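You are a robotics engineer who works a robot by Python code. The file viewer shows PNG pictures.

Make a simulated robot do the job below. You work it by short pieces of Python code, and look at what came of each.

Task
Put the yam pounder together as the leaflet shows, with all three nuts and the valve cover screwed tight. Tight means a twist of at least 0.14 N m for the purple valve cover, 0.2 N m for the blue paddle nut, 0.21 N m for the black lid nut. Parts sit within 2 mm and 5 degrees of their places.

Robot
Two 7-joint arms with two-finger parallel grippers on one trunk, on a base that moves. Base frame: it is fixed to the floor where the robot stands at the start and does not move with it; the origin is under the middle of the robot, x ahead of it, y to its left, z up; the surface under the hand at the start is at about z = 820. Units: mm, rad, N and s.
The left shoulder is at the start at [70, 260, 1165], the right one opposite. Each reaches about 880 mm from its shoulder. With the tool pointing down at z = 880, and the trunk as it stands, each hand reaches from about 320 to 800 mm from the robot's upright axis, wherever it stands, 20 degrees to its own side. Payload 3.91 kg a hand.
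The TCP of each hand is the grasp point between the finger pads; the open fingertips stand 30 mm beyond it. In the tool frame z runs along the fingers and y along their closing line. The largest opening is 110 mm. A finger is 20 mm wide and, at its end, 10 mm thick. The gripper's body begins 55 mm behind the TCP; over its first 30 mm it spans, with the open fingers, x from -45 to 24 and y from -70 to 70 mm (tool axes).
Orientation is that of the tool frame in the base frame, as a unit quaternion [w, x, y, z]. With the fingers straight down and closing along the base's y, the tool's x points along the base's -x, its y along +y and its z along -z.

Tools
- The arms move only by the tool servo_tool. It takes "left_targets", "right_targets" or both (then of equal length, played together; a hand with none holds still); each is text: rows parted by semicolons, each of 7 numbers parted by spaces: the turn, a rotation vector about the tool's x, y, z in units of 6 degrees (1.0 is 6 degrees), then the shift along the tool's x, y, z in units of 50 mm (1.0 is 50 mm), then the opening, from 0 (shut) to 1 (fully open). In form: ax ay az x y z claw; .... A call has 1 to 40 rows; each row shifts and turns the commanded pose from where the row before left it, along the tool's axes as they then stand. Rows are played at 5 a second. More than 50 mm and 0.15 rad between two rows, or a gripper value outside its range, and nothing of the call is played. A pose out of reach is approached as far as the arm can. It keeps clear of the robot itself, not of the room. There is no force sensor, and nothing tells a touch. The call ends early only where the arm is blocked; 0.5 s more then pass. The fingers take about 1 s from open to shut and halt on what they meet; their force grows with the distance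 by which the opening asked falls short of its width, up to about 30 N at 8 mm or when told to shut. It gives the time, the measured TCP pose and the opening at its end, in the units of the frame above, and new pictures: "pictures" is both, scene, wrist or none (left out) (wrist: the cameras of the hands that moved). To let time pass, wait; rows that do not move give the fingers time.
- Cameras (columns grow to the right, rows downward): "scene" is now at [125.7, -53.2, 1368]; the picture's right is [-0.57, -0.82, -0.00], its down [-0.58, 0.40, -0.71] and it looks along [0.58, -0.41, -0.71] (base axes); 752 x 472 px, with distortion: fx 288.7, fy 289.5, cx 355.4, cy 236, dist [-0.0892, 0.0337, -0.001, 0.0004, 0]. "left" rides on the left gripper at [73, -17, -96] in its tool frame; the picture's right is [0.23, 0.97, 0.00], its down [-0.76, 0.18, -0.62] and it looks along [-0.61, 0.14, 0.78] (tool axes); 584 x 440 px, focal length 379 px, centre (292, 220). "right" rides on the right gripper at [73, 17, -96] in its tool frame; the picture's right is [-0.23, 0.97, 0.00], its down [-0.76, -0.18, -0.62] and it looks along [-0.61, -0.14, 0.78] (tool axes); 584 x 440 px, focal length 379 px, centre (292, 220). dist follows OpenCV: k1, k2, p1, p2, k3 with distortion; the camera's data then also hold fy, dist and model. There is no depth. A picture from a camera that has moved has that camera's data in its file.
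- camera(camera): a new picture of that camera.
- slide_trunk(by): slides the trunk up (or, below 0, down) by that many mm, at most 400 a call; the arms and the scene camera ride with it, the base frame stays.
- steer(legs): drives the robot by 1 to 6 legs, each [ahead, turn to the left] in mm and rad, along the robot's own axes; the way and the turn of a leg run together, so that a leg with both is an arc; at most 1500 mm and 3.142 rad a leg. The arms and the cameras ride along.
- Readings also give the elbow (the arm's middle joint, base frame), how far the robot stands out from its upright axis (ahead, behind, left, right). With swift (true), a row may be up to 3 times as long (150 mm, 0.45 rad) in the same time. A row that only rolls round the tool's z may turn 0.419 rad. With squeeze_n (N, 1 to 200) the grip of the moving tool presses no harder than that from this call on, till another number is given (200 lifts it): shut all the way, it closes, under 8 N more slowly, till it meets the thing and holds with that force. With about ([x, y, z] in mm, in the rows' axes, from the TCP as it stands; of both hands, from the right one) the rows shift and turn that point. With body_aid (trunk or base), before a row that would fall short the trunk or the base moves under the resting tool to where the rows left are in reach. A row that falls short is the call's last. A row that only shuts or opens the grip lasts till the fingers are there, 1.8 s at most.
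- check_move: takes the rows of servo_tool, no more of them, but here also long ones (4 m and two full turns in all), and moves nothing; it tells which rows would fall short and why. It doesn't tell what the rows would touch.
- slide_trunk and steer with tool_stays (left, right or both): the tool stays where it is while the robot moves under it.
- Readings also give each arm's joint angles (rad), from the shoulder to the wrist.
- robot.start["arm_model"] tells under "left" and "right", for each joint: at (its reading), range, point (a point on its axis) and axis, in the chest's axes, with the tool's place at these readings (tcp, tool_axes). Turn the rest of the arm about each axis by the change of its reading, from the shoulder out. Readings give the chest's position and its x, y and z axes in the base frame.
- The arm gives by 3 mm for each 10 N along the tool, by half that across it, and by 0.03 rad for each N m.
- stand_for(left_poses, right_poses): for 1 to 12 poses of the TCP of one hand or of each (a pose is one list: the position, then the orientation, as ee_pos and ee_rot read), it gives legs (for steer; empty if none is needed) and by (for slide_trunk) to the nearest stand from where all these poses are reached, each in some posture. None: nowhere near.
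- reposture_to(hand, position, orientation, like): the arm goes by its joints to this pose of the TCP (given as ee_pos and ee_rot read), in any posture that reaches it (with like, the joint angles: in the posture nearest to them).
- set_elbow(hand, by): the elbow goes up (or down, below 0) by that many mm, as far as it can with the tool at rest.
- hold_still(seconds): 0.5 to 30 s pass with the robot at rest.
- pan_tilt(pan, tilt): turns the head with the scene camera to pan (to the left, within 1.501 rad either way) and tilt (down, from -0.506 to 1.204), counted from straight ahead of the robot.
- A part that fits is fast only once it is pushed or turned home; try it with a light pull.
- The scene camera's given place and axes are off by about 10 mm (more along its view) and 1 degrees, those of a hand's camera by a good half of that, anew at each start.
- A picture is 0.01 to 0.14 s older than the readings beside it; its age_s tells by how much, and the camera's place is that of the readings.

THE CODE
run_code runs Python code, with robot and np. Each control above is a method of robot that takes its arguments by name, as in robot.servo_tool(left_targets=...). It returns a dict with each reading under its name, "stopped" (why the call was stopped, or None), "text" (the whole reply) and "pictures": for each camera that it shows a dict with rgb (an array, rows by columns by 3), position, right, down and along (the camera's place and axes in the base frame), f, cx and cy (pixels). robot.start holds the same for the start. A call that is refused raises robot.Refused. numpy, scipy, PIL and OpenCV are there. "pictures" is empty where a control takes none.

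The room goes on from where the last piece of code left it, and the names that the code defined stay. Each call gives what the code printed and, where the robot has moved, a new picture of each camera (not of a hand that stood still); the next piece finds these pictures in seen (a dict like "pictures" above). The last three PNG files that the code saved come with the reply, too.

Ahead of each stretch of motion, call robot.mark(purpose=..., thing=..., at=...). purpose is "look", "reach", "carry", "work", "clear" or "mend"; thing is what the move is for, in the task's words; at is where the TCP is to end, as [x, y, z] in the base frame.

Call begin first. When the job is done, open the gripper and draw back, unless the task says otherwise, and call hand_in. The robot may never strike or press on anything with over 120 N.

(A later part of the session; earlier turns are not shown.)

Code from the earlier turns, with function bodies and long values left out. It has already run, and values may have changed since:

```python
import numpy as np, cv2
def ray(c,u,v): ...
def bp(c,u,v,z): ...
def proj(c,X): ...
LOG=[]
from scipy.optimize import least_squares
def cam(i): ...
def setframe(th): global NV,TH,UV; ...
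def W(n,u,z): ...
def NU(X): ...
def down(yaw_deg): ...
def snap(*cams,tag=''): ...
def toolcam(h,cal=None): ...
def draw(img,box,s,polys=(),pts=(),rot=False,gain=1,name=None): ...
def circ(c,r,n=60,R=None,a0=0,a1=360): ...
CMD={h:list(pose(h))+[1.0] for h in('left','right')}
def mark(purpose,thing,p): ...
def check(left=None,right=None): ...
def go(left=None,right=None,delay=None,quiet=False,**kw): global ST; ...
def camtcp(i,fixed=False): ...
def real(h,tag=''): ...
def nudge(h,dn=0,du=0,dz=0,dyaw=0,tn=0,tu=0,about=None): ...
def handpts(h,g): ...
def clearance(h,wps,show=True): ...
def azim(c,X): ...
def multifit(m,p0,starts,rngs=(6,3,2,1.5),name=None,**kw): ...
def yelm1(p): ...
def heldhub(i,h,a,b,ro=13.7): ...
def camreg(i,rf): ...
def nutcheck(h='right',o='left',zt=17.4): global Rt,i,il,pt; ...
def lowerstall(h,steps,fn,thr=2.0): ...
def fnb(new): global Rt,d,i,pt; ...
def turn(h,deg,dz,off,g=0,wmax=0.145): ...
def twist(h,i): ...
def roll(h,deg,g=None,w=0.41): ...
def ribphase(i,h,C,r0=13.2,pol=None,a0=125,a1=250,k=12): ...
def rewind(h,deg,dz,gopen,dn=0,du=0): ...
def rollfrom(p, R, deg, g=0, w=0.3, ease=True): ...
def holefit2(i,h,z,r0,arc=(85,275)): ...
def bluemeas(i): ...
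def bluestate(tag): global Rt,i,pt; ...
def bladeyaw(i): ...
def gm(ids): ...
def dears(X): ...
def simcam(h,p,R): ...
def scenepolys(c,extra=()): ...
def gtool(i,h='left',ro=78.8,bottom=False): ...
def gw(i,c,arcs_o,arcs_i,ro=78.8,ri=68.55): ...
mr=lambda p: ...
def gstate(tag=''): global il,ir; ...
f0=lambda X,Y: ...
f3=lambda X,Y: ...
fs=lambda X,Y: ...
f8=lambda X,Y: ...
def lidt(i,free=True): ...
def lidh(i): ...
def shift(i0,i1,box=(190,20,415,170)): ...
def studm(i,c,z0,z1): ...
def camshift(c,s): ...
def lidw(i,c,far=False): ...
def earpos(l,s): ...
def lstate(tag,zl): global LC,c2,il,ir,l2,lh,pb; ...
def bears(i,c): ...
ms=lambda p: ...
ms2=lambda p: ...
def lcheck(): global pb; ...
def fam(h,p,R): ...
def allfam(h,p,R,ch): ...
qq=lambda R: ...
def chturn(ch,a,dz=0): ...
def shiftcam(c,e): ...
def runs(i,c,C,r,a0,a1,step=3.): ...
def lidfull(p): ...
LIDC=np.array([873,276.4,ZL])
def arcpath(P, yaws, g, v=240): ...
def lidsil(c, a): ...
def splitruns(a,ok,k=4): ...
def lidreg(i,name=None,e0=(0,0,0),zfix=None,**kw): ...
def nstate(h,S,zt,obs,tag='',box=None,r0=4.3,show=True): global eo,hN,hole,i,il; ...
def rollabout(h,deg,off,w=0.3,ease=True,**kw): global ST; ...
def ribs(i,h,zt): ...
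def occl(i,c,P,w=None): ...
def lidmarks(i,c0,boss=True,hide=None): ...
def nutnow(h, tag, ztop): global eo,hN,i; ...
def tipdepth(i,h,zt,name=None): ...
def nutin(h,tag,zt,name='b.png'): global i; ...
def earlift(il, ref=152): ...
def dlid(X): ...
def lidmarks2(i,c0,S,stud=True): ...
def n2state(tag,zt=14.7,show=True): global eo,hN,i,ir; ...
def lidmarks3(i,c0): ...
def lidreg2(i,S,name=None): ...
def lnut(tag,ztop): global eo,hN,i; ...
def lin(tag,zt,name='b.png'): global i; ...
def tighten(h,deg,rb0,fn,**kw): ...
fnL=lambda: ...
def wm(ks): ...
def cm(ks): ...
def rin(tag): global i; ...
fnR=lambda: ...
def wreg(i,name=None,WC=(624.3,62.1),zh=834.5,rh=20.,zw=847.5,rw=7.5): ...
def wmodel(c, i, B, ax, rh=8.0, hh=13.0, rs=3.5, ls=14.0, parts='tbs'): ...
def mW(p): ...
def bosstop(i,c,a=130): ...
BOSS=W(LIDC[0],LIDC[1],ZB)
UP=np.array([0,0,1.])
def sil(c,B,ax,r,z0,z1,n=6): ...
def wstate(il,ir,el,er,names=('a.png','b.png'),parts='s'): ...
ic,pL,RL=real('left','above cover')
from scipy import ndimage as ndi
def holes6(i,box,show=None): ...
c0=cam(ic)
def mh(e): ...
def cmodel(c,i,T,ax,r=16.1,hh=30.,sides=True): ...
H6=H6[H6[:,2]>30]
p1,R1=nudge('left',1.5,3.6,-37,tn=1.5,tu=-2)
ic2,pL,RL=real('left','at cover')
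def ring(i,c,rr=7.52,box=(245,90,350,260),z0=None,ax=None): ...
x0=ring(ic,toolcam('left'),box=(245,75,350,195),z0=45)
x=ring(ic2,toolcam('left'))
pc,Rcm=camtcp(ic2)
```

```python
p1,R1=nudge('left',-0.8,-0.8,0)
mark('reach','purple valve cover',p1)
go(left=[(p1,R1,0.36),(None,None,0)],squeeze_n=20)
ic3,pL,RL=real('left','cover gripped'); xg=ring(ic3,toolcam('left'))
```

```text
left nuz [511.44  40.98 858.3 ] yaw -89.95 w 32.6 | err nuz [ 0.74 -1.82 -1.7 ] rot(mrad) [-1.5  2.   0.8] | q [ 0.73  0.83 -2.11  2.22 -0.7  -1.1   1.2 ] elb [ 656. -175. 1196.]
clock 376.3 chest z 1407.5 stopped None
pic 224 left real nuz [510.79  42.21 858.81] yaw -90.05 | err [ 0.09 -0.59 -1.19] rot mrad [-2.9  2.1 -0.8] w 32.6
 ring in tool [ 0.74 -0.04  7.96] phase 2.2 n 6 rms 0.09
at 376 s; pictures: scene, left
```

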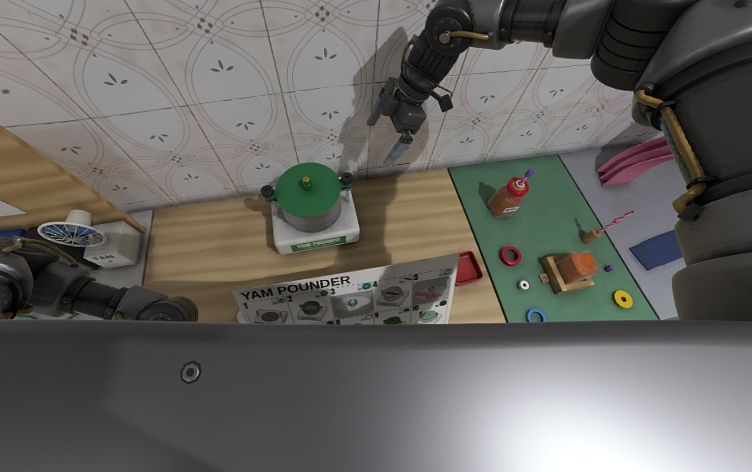

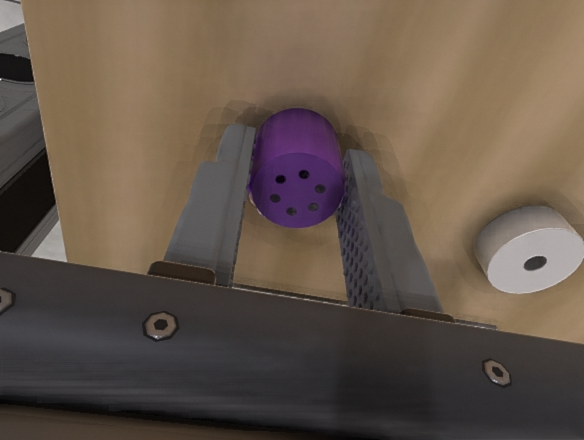

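```python
p,R,g=CMD['left']
RH=down(-20); PH=W(872.8,277,1073)-RH@np.array([xg[0],xg[1],0]); print(NU(PH))
pts=[p+W(0,-2,22),W(570,30,915),W(680,35,975),W(785,85,1048),W(852,185,1092),PH+W(-2,-22,17)]
wl=[(pts[0],R,0,110)]+arcpath(pts,[-90,-90,-88,-68,-42,-24],0)+[(PH+W(0,-3,9),RH,0,120),(PH,RH,0,50)]
o=clearance('left',wl); print(check(left=wl)); print(o[1::2,[0,1,2,7]].round(1).T)
from scipy.spatial import cKDTree
HRp=CMD['right'][0]+handpts('right',1.0)@CMD['right'][1].T; kd=cKDTree(HRp)
for z in(1073,1040):
    print(z,'min to right hand %.0f wall %.0f'%(min(kd.query(W(873,276.4,z)+handpts('left',.45)@down(y).T)[0].min() for y in range(-330,0,10)),min(1011-((W(873,276.4,z)+handpts('left',.45)@down(y).T)@NV).max() for y in range(-330,0,5))))
```

```text
[ 873.51  277.22 1073.  ]
left 19 rows; clear: leaflet 37 arm 43 wall 69 studs 54 base 129 bowl 73 table 16 | joints 0.12 j7 0.31 ok 1 end q [ 1.56  0.24 -1.81  1.51 -1.33  0.    2.68]
every row is in reach
[[ 37.1  38.   43.6  48.1  46.6  44.1  41.9  47.   80.7 108.6 121.7 135.8 140.3 155.  157.2 160.5 165.1 163.1 159.2]
 [ 44.4  47.9  45.7  46.9  44.3  49.7  69.   89.7 120.5 157.  173.7 193.2 213.2 233.2 238.6 244.  249.4 247.7 243.8]
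 [428.1 428.1 398.6 369.  331.8 294.6 257.5 218.  179.7 142.4 124.5 107.7  92.   77.4  73.8  71.   69.1  70.6  70.6]
 [  0.3   0.2   0.2   0.2   0.2   0.2   0.2   0.3   0.2   0.2   0.2   0.2   0.2   0.1   0.1   0.1   0.1   0.1   0.1]]
1073 min to right hand 49 wall 16
1040 min to right hand 49 wall 16
at 376 s; pictures: scene
```

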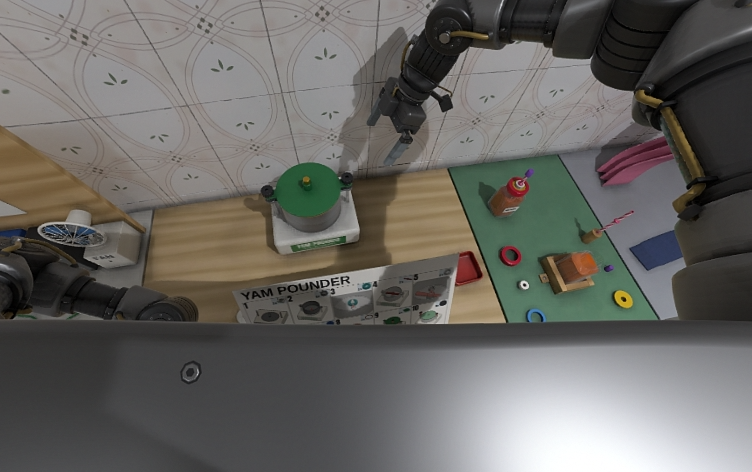

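```python
mark('carry','purple valve cover',PH)
go(left=wl)
il,pL,RL=real('left','cover hover'); ir=snap('right',tag='cover hover')[0]
xg=ring(il,toolcam('left'))
el=lidreg(il,name='a.png',boss=False); er=lidreg(ir,name='b.png',boss=2)
```

```text
left nuz [ 871.36  275.86 1072.7 ] yaw -19.99 w 32.3 | err nuz [-2.15 -1.36 -0.3 ] rot(mrad) [0.  0.  0.2] | q [ 1.62  0.23 -1.91  1.55 -1.24  0.05  2.72] elb [ 815.   59. 1414.]
clock 380.5 chest z 1405.9 stopped None
pic 225 left real nuz [ 872.36  276.13 1071.73] yaw -19.91 | err [-1.16 -1.09 -1.27] rot mrad [-1.3 -0.3  1.5] w 32.3
 ring in tool [ 0.77 -0.06  7.92] phase 1.9 n 4 rms 0.13
multifit [-0.75 -0.05  0.86] (np.int64(111), 119)
multifit [ 0.77  1.31 -2.15] (np.int64(210), 249)
at 380 s; pictures: scene, left, a.png, b.png
```

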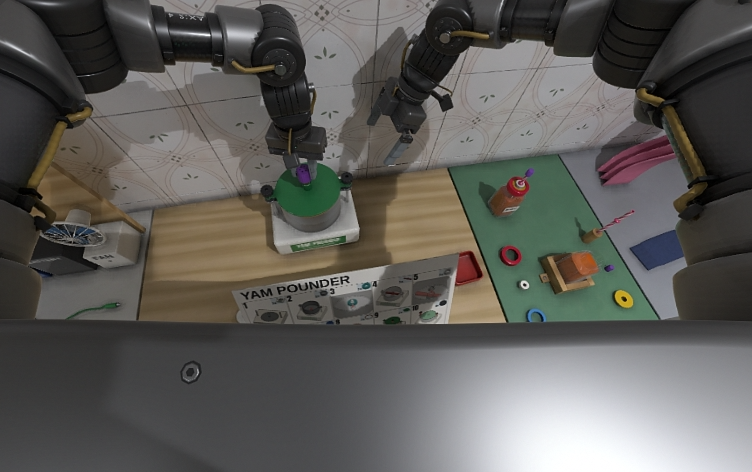

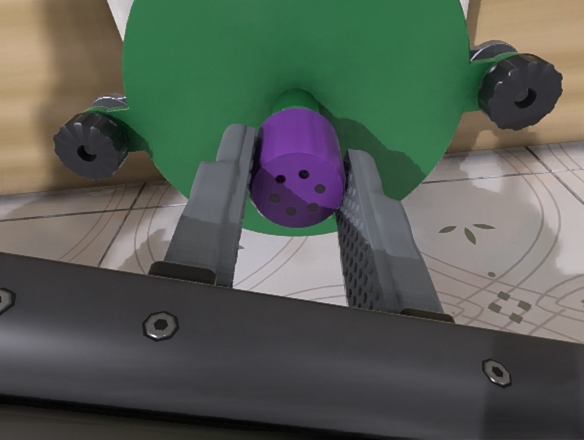

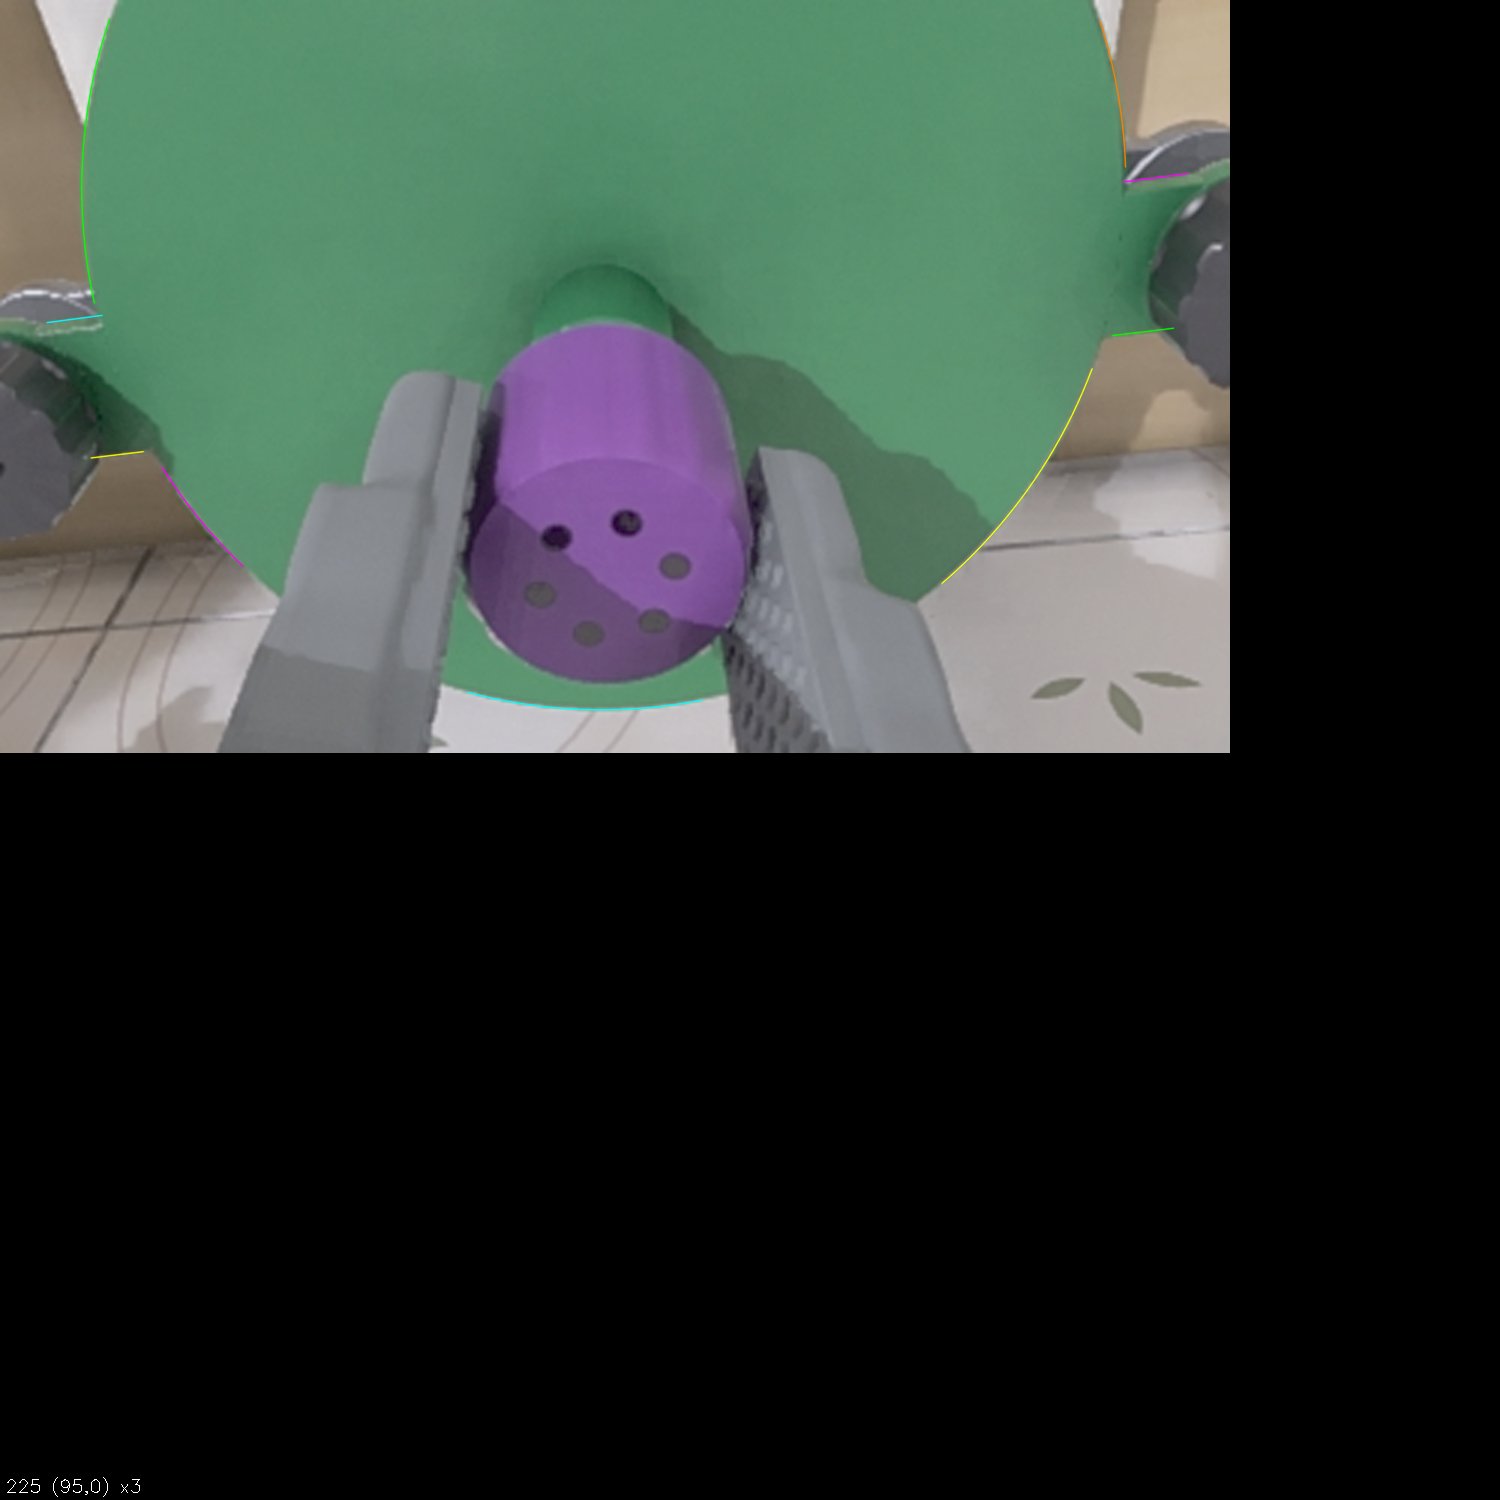

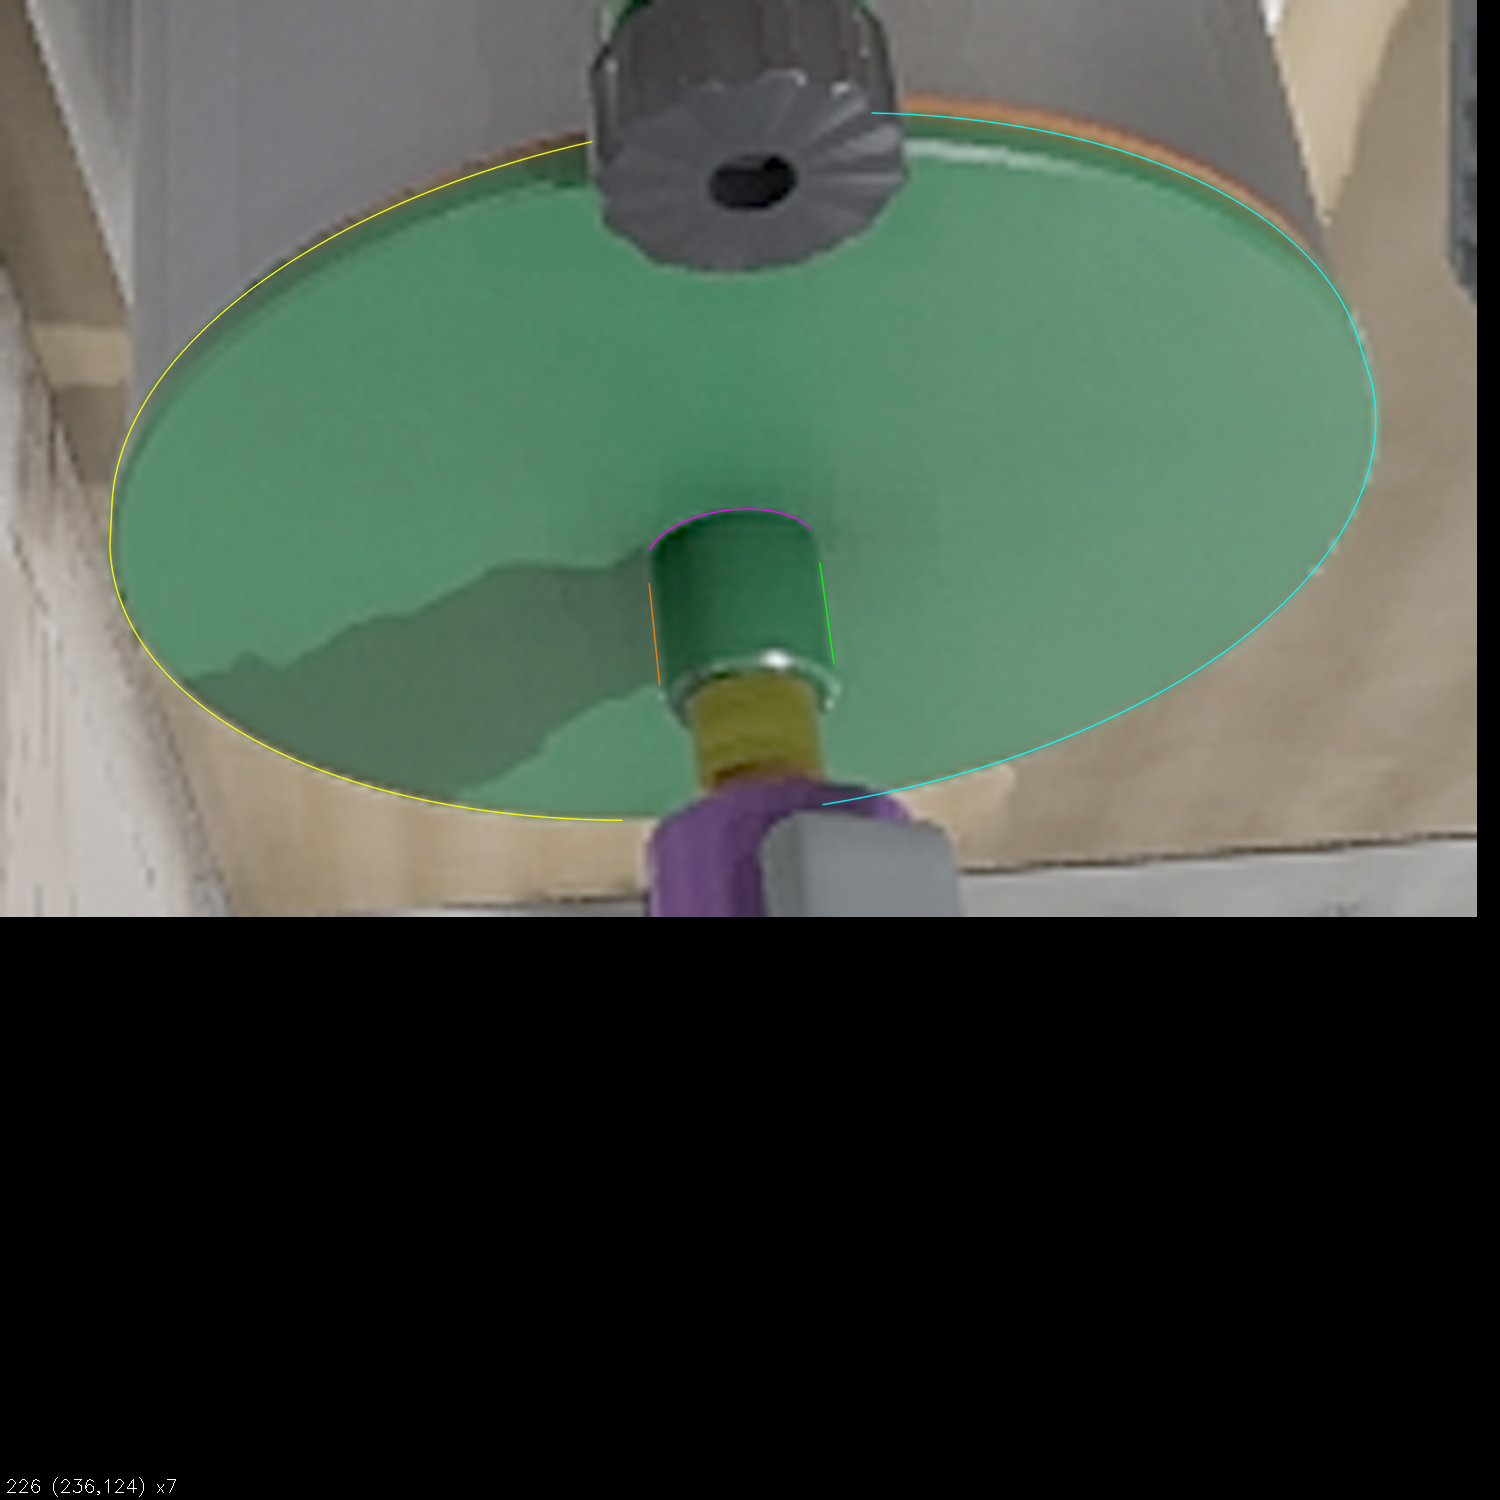

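```python
def holes6(i,box,show=None):
    im=LOG[i]['rgb'].astype(float); x0,y0,x1,y1=box; s=cv2.GaussianBlur(im[y0:y1,x0:x1],(0,0),.6)
    v=np.clip((s[...,2]+s[...,0])/2-s[...,1],0,None)
    bg=ndi.grey_closing(v,size=(15,15)); d=(bg-v)/(bg+3)
    pur=ndi.binary_fill_holes(v>10)
    lab,n=ndi.label((d>.45)&pur&(bg>12)); out=[]
    for k in range(1,n+1):
        mk=lab==k
        if 8<mk.sum()<170:
            w=ndi.binary_dilation(mk,iterations=1)*np.clip(d-.25,0,.35); cy,cx=ndi.center_of_mass(w); yy,xx=np.nonzero(mk)
            out.append((cx+x0,cy+y0,mk.sum(),np.ptp(xx)+1,np.ptp(yy)+1))
    return np.array(out)
xg0=ring(ic3,toolcam('left'),box=(262,160,335,228)); xg=ring(il,toolcam('left'),box=(262,160,335,228))
XG=np.array([0.74,-0.04,7.96]); HC=31.6
# height of the cover from its lower edge in the hand picture
mc=lambda p:cmodel(toolcam('left'),il,XG,[0,0,-1.],r=p[1],hh=p[0],sides=False)
q=multifit(mc,[31.6,16.3],[np.zeros(2)],rngs=(3,2,1.5),thr=2); HC,RCV=q
def cstate(il,ir,el,er,T=None,names=('a.png','b.png')):
    cl=shiftcam(cam(il),el); cr=shiftcam(cam(ir),er); T=XG if T is None else T
    pc,Rcm=camtcp(il); T0=pc+W(*el)+Rcm@T[:3]; ax=-Rcm[:,2]
    print('left camera: cover bottom - boss top',NU(T0-HC*ax-BOSS),'tilt mrad',NU(ax*1000)[:2].round(1))
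    vl=T0-np.array(cl['position']); vl/=np.linalg.norm(vl)
    def mk(p):
        Tt=T0+NV*p[0]+UP*p[1]; P=cmodel(cr,ir,Tt,ax,r=RCV,hh=HC)
        v=np.array(cr['position'])-Tt; a=v-ax*(v@ax); a/=np.linalg.norm(a); b=np.cross(ax,a); an=np.radians(np.linspace(-75,75,20))
        return [(ir,cr,Tt-HC*ax+RCV*(np.cos(an)[:,None]*a+np.sin(an)[:,None]*b),None)]+[(ir,cr,L,None) for L in sil(cr,Tt,ax,RCV,-HC+1,-HC+7,5)]
    p=multifit(mk,[0,0],[np.array([a,b]) for a in(0,1.,-1.) for b in(0,1.5,-1.5)],rngs=(3,2,1.5),thr=1.5)
    T1=T0+NV*p[0]+UP*p[1]; print('right camera (u kept):',NU(T1-HC*ax-BOSS))
    for k,c,nm,Tt in((il,cl,names[0],T0),(ir,cr,names[1],T1)):
        if nm is None: continue
        P=[x[2] for x in cmodel(c,k,Tt,ax,r=RCV,hh=HC)]+[circ(BOSS-UP,11,40),circ(W(*LIDC),11,40)]+sil(c,Tt,ax,RCV,-HC,-1)
        uv=[proj(c,x) for x in P]; a=np.vstack(uv); x0,y0=np.maximum(a.min(0)-12,0).astype(int); x1,y1=(a.max(0)+12).astype(int); s=int(1100/max(x1-x0,y1-y0))
        draw(LOG[k]['rgb'],(x0,y0,x1,y1),s,uv,gain=1.5,name=nm)
    return T0,T1
T0,T1=cstate(il,ir,el,er)
```

```text
ring in tool [ 0.84 -0.02  7.8 ] phase 2.1 n 6 rms 0.12
 ring in tool [ 0.84 -0.08  7.77] phase 2.1 n 6 rms 0.15
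multifit [34.36 15.22] (np.int64(27), 28)
left camera: cover bottom - boss top [-1.87 -0.41 16.23] tilt mrad [ 0.4 -1.6]
multifit [0.52 1.48] (np.int64(23), 30)
right camera (u kept): [-1.35 -0.41 17.71]
at 380 s; pictures: a.png, b.png
```

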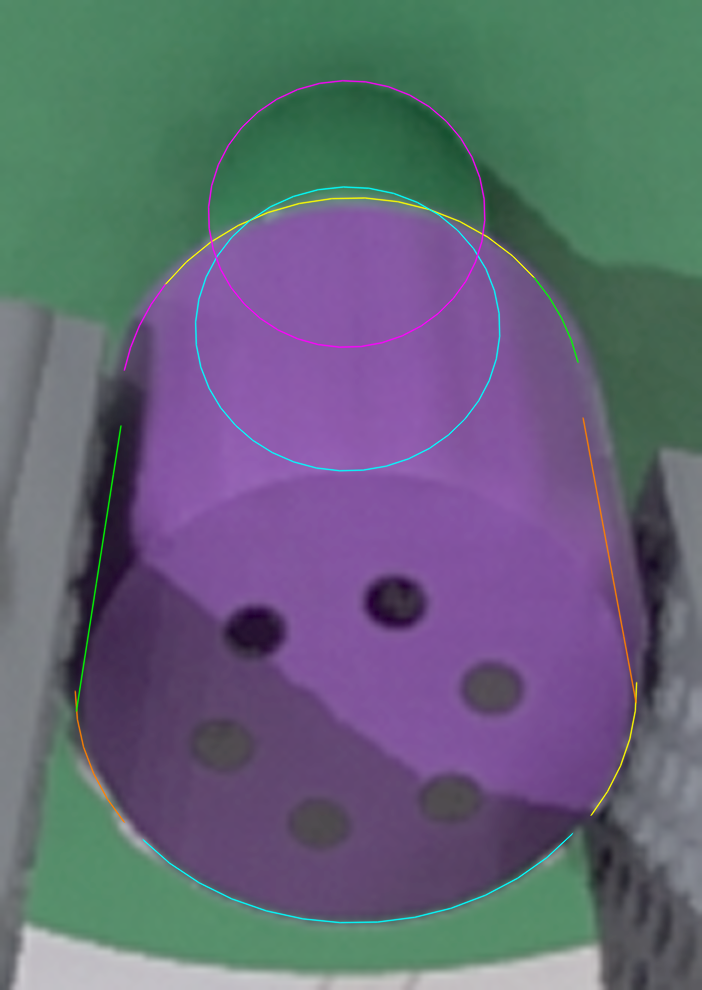

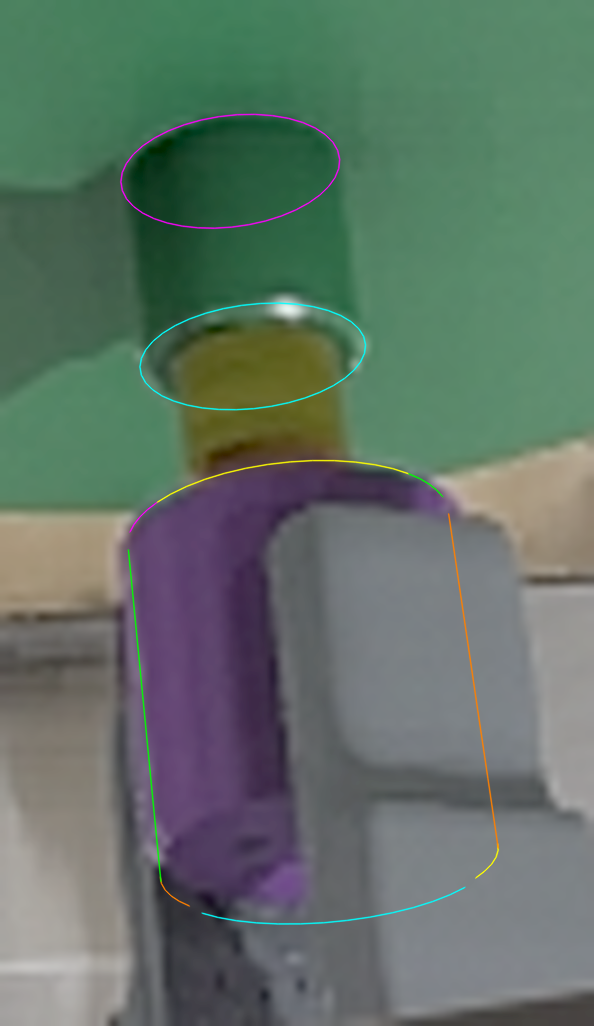

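```python
RCV=16.3
mc=lambda p:cmodel(toolcam('left'),ic3,XG,[0,0,-1.],r=RCV,hh=p[0],sides=False)[:1]
HC=multifit(mc,[31.6],[np.zeros(1)],rngs=(3,2,1.5),thr=2)[0]
T0,T1=cstate(il,ir,el,er)
```

```text
multifit [30.62] (np.int64(14), 14)
left camera: cover bottom - boss top [-1.87 -0.42 19.97] tilt mrad [ 0.4 -1.6]
multifit [ 0.29 -1.36] (np.int64(23), 30)
right camera (u kept): [-1.58 -0.42 18.6 ]
at 380 s; pictures: a.png, b.png
```

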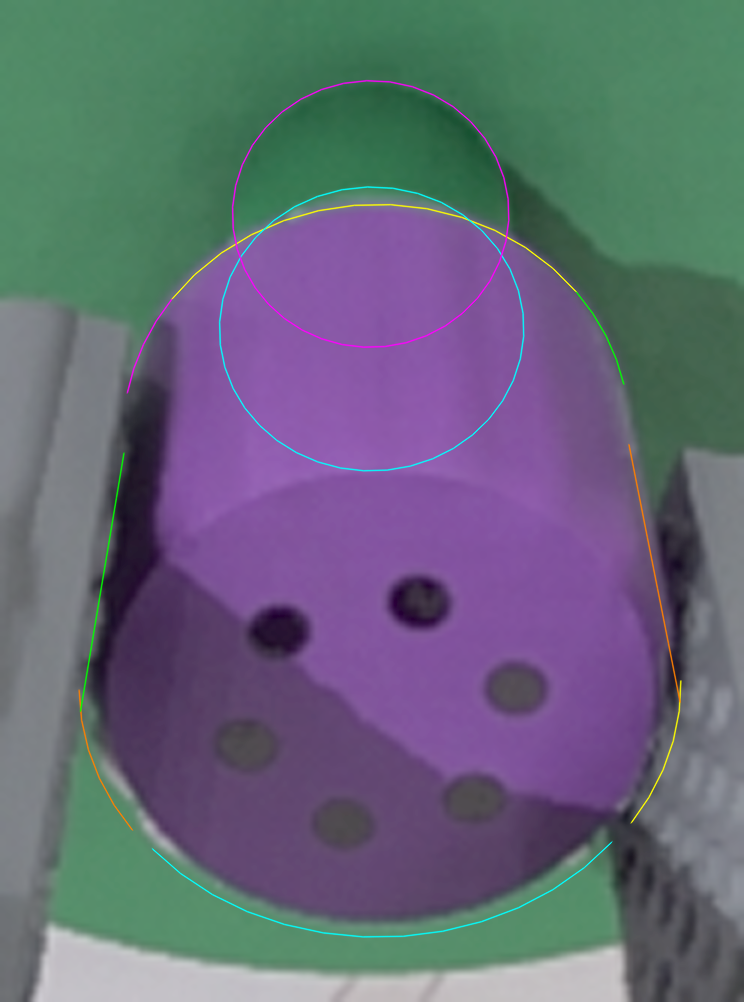

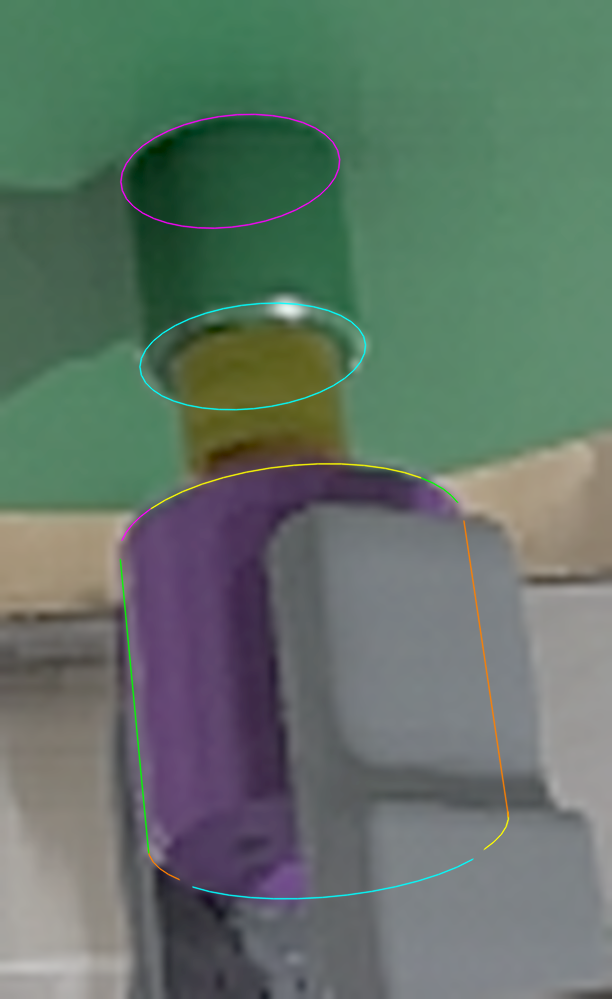

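```python
p1,R1=nudge('left',1.2,0.1,-15.3)
mark('carry','purple valve cover',p1+W(0,0,-10))
go(left=[(p1+W(0,0,10),R1,0,30),(p1,R1,0,30)])
il,pL,RL=real('left','cover hover2'); ir=snap('right',tag='cover hover2')[0]
xg=ring(il,toolcam('left'),box=(262,160,335,228))
el=lidreg(il,boss=False); er=lidreg(ir,boss=False,e0=er)
T0,T1=cstate(il,ir,el,er)
```

```text
left nuz [ 873.29  275.59 1057.2 ] yaw -20.14 w 32.3 | err nuz [-1.43 -1.73 -0.5 ] rot(mrad) [-2.  -0.  -2.4] | q [ 1.59  0.23 -1.92  1.52 -1.23  0.03  2.7 ] elb [ 819.   62. 1401.]
clock 381.5 chest z 1406.0 stopped None
pic 227 left real nuz [ 873.66  276.56 1056.55] yaw -20.05 | err [-1.05 -0.75 -1.15] rot mrad [-2.7 -0.4 -0.9] w 32.3
 ring in tool [ 0.9  -0.1   7.66] phase 2.0 n 6 rms 0.13
multifit [-0.38 -0.83  0.57] (np.int64(105), 120)
multifit [ 1.02  0.91 -1.99] (np.int64(181), 213)
left camera: cover bottom - boss top [-0.35 -0.53  4.58] tilt mrad [ 0.5 -2.8]
multifit [ 0.04 -1.5 ] (np.int64(23), 30)
right camera (u kept): [-0.31 -0.53  3.08]
at 381 s; pictures: scene, left, a.png, b.png
```

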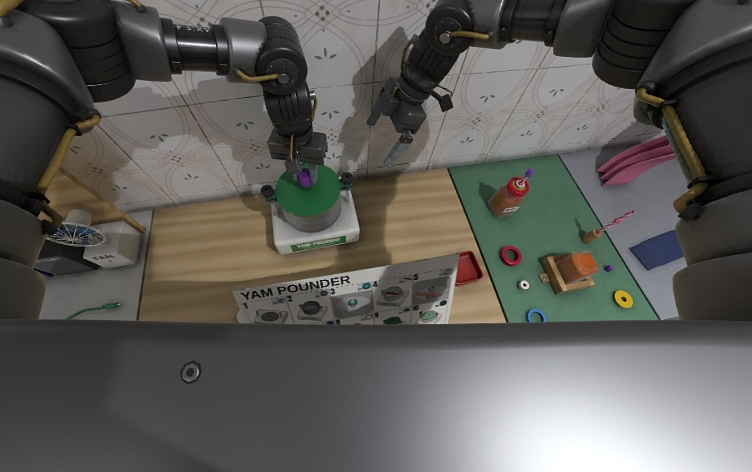

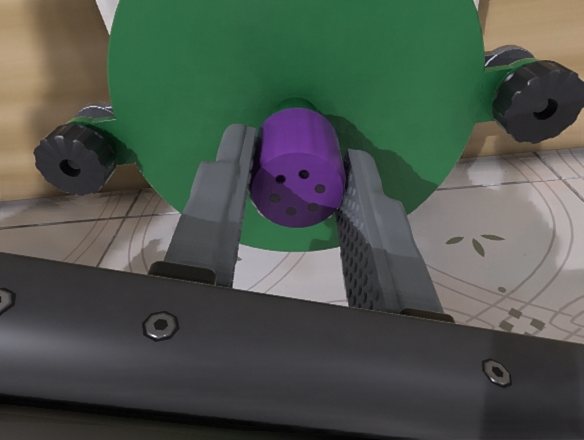

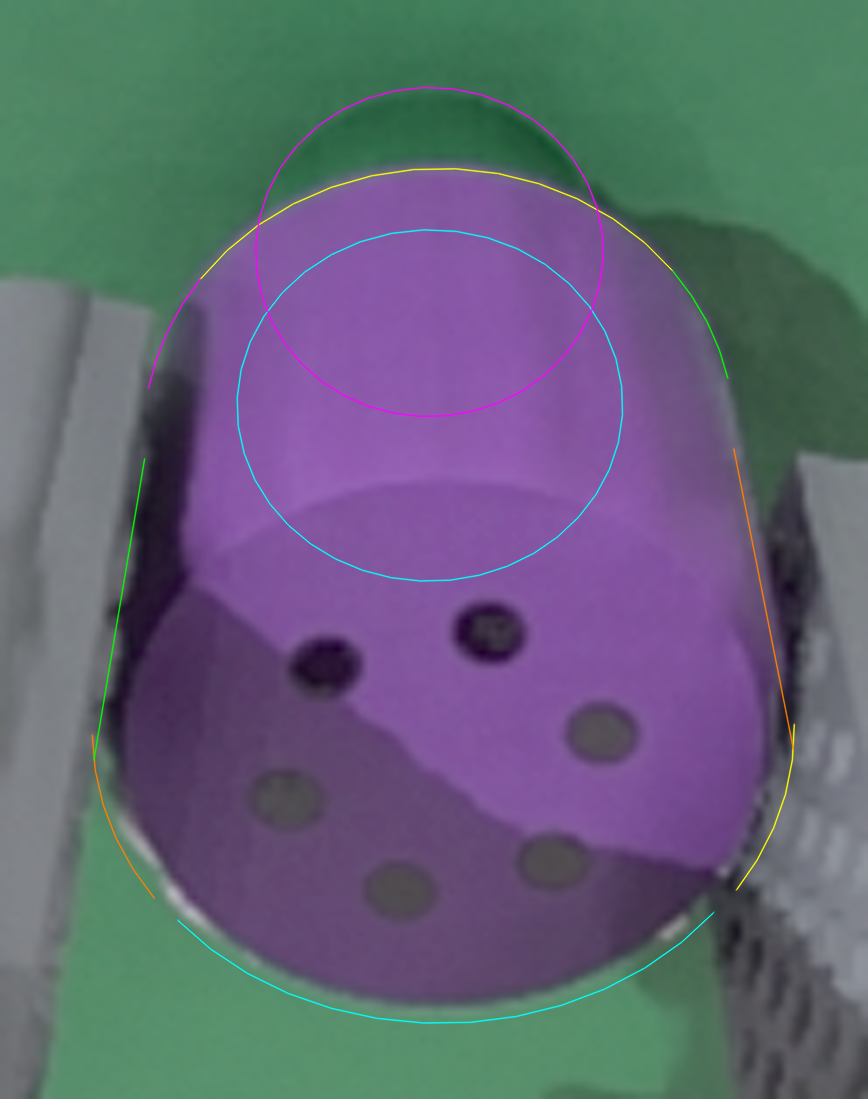

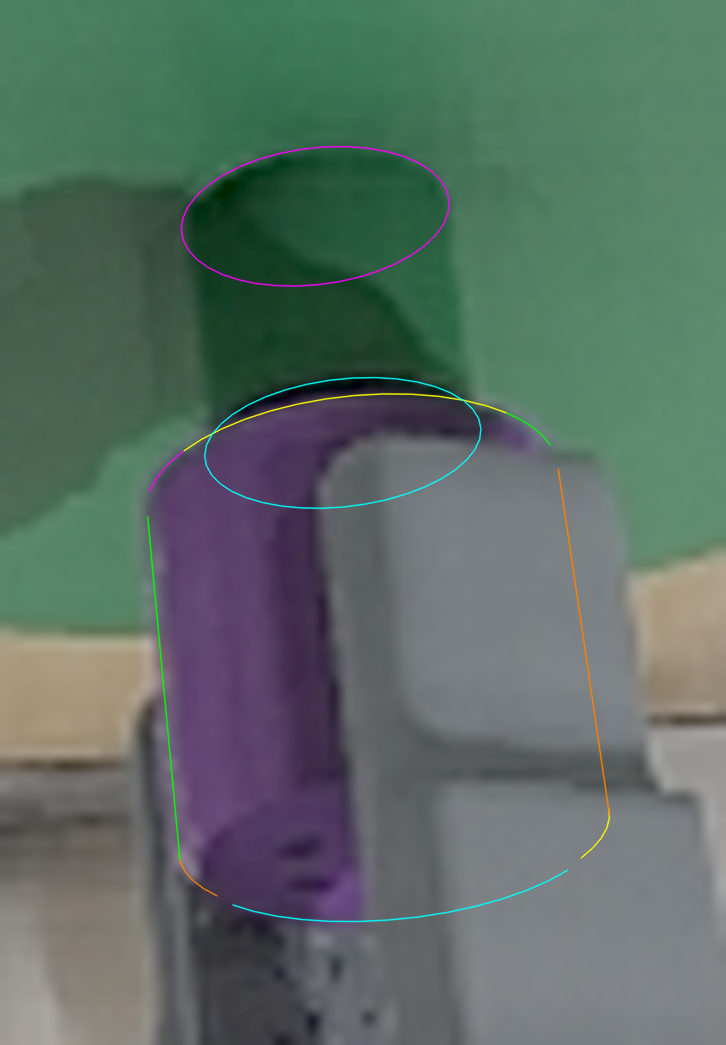

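```python
def cin(tag,names=('a.png','b.png')):
    global il,ir,el,er,xg,pL,RL
    il,pL,RL=real('left',tag); ir=snap('right',tag=tag)[0]
    xg=ring(il,toolcam('left'),box=(255,145,340,240))
    el=lidreg(il,boss=False); er=lidreg(ir,boss=False,e0=er)
    return cstate(il,ir,el,er,T=xg[:3]+[-.1,0,.2],names=names)
p1,R1=nudge('left',0.1,0.2,-11)
mark('carry','purple valve cover',p1)
go(left=[(p1,R1,0,15)])
T0,T1=cin('cover on')
```

```text
left nuz [ 873.22  275.4  1047.2 ] yaw -20.14 w 32.3 | err nuz [-1.6  -2.12  0.5 ] rot(mrad) [-4.  -0.  -2.4] | q [ 1.57  0.22 -1.92  1.51 -1.21  0.02  2.69] elb [ 815.   62. 1393.]
clock 382.5 chest z 1405.6 stopped None
pic 229 left real nuz [ 872.76  276.38 1048.05] yaw -20.15 | err [-2.06 -1.14  1.35] rot mrad [-2.7  0.4 -2.7] w 32.3
 ring in tool [ 0.85 -0.14  7.84] phase 2.4 n 6 rms 0.20
multifit [ 0.61 -0.15 -0.66] (np.int64(93), 121)
multifit [0.1  0.12 0.98] (np.int64(182), 213)
left camera: cover bottom - boss top [-0.49  0.04 -4.87] tilt mrad [-0.5 -2.4]
multifit [ 0.17 -1.34] (np.int64(24), 30)
right camera (u kept): [-0.32  0.04 -6.21]
at 383 s; pictures: scene, left, a.png, b.png
```

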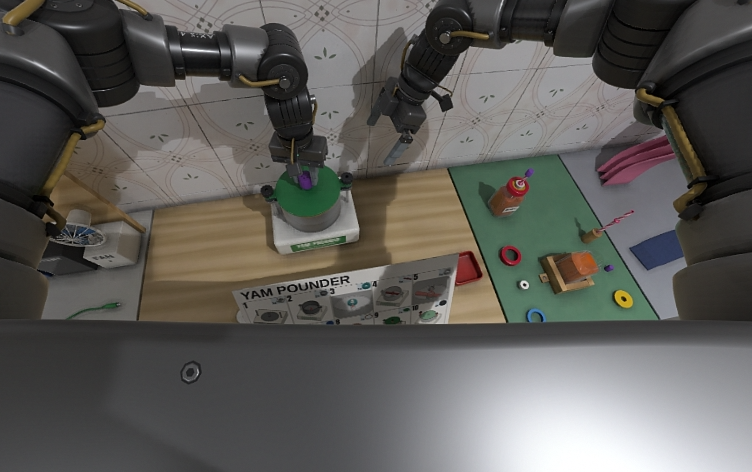

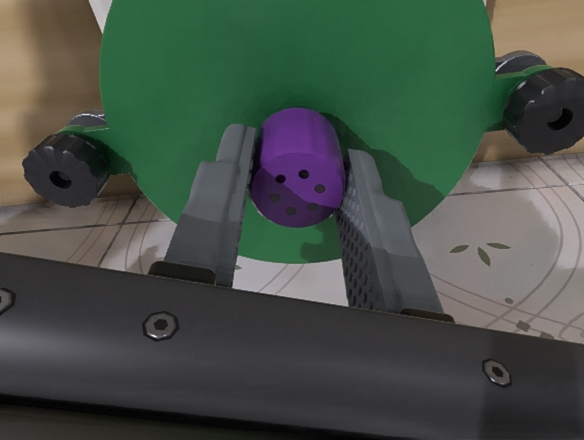

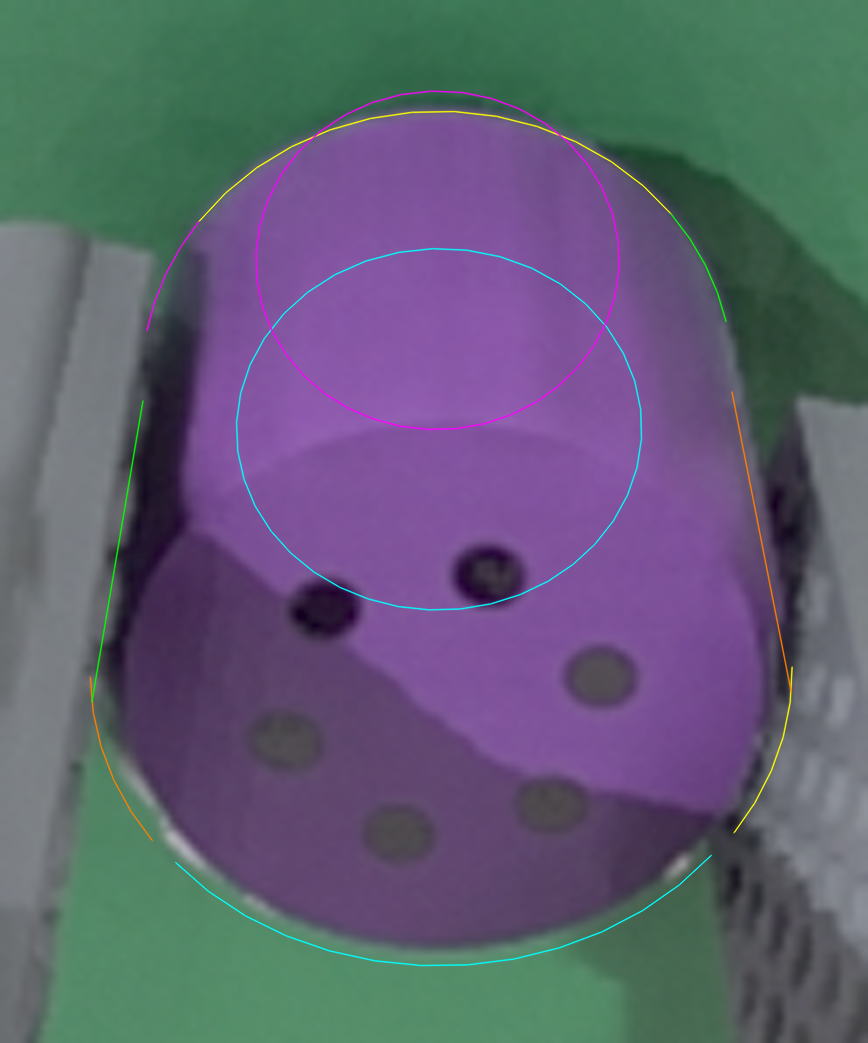

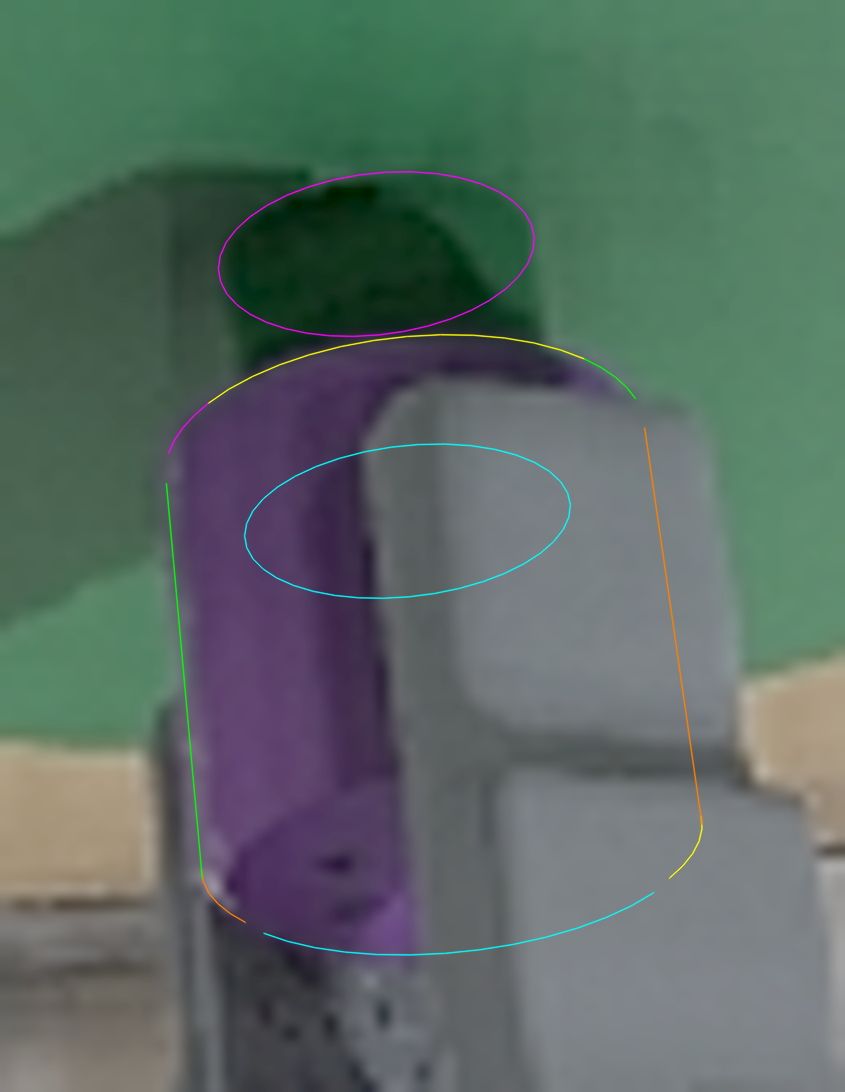

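```python
p1,R1=nudge('left',0.2,0.2,-2.5)
mark('work','purple valve cover',p1)
go(left=[(p1,R1,0,15)])
T0,T1=cin('cover pressed',names=(None,'b.png'))
```

```text
left nuz [ 873.22  275.4  1047.2 ] yaw -20.14 w 32.3 | err nuz [-1.8  -2.32  3.  ] rot(mrad) [-4.  -0.  -2.4] | q [ 1.57  0.22 -1.92  1.51 -1.22  0.02  2.69] elb [ 818.   63. 1393.]
clock 383.1 chest z 1405.7 stopped None
pic 231 left real nuz [ 872.75  276.38 1048.04] yaw -20.15 | err [-2.26 -1.34  3.84] rot mrad [-2.8  0.3 -2.6] w 32.3
 ring in tool [ 0.91 -0.15  7.76] phase 2.4 n 6 rms 0.17
multifit [ 0.75 -0.13 -0.6 ] (np.int64(90), 121)
multifit [-0.31  0.15  1.15] (np.int64(178), 213)
left camera: cover bottom - boss top [-0.4   0.05 -4.73] tilt mrad [-0.4 -2.5]
multifit [ 0.07 -1.45] (np.int64(23), 30)
right camera (u kept): [-0.33  0.05 -6.18]
at 383 s; pictures: scene, b.png
```

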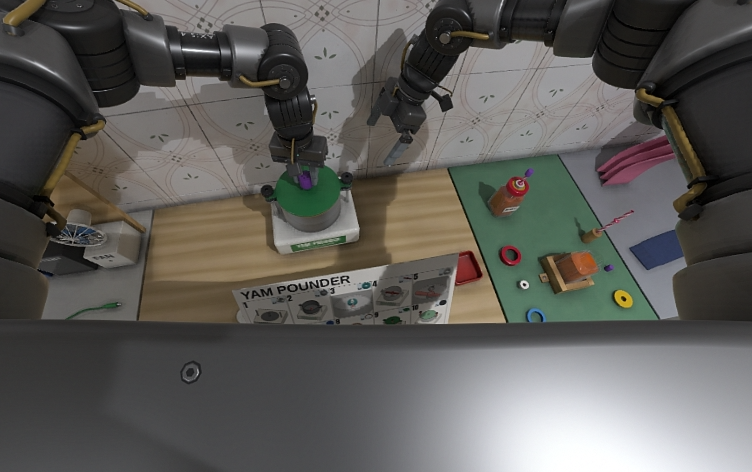

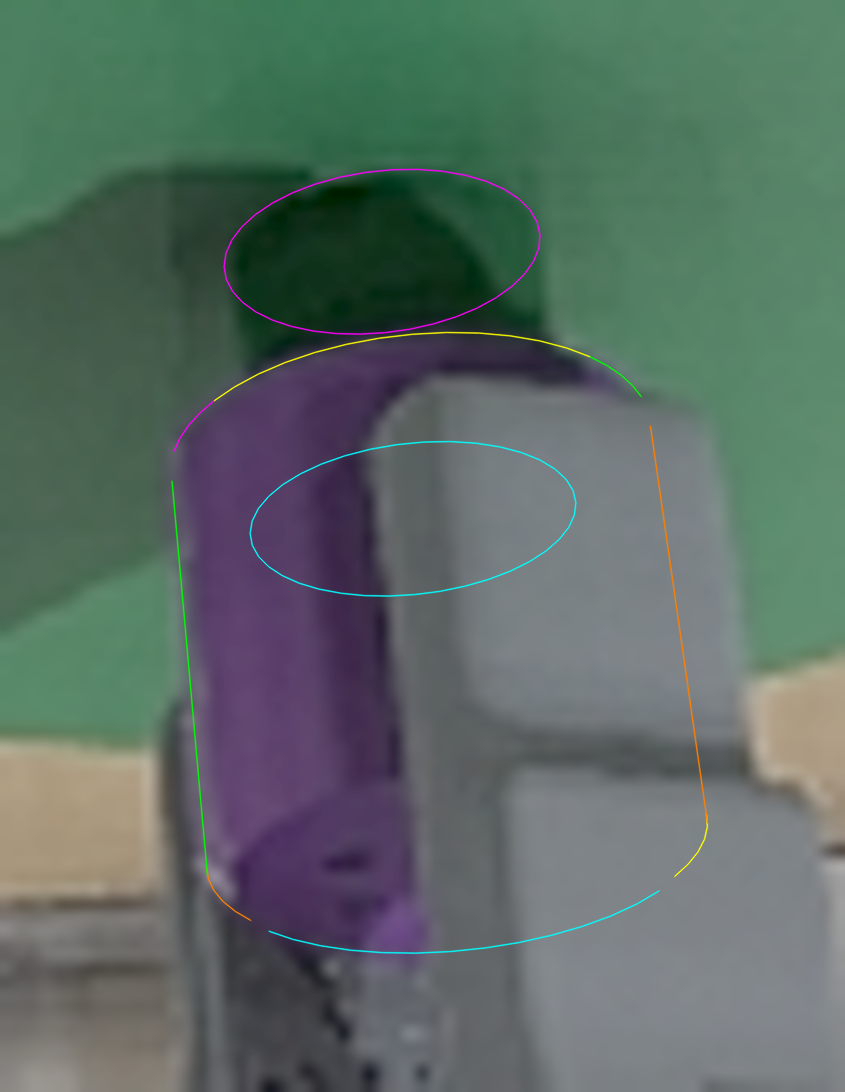

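```python
THING='purple valve cover'
mark('work',THING,CMD['left'][0])
r=rollabout('left',-300,(0.8,-0.1),w=0.28,squeeze_n=16)
T0,T1=cin('cover stroke1'); twist('left',il)
```

```text
left nuz [ 873.55  274.85 1045.7 ] yaw 40.14 w 32.3 | err nuz [-1.23 -2.09  1.5 ] rot(mrad) [-4.5  0.3  2.5] | q [ 1.74  0.13 -2.28  1.57 -0.88  0.17 -2.4 ] elb [ 813.   92. 1451.]
clock 387.6 chest z 1405.8 stopped None
pic 233 left real nuz [ 873.1   275.95 1046.55] yaw 40.18 | err [-1.67 -1.    2.35] rot mrad [-4.9 -0.6  3.2] w 32.3
 ring in tool [ 1.08 -0.14  7.34] phase 2.4 n 6 rms 0.11
multifit [ 0.36 -0.29 -1.1 ] (np.int64(120), 121)
multifit [-0.15  0.19  1.27] (np.int64(182), 213)
left camera: cover bottom - boss top [-0.34  0.47 -6.29] tilt mrad [ 0.9 -5. ]
multifit [ 0.22 -1.48] (np.int64(20), 30)
right camera (u kept): [-0.13  0.47 -7.77]
   twist lag mrad: camera 3.4 reading 2.5  j7 -2.395  width 32.3
at 388 s; pictures: scene, left, a.png, b.png
```

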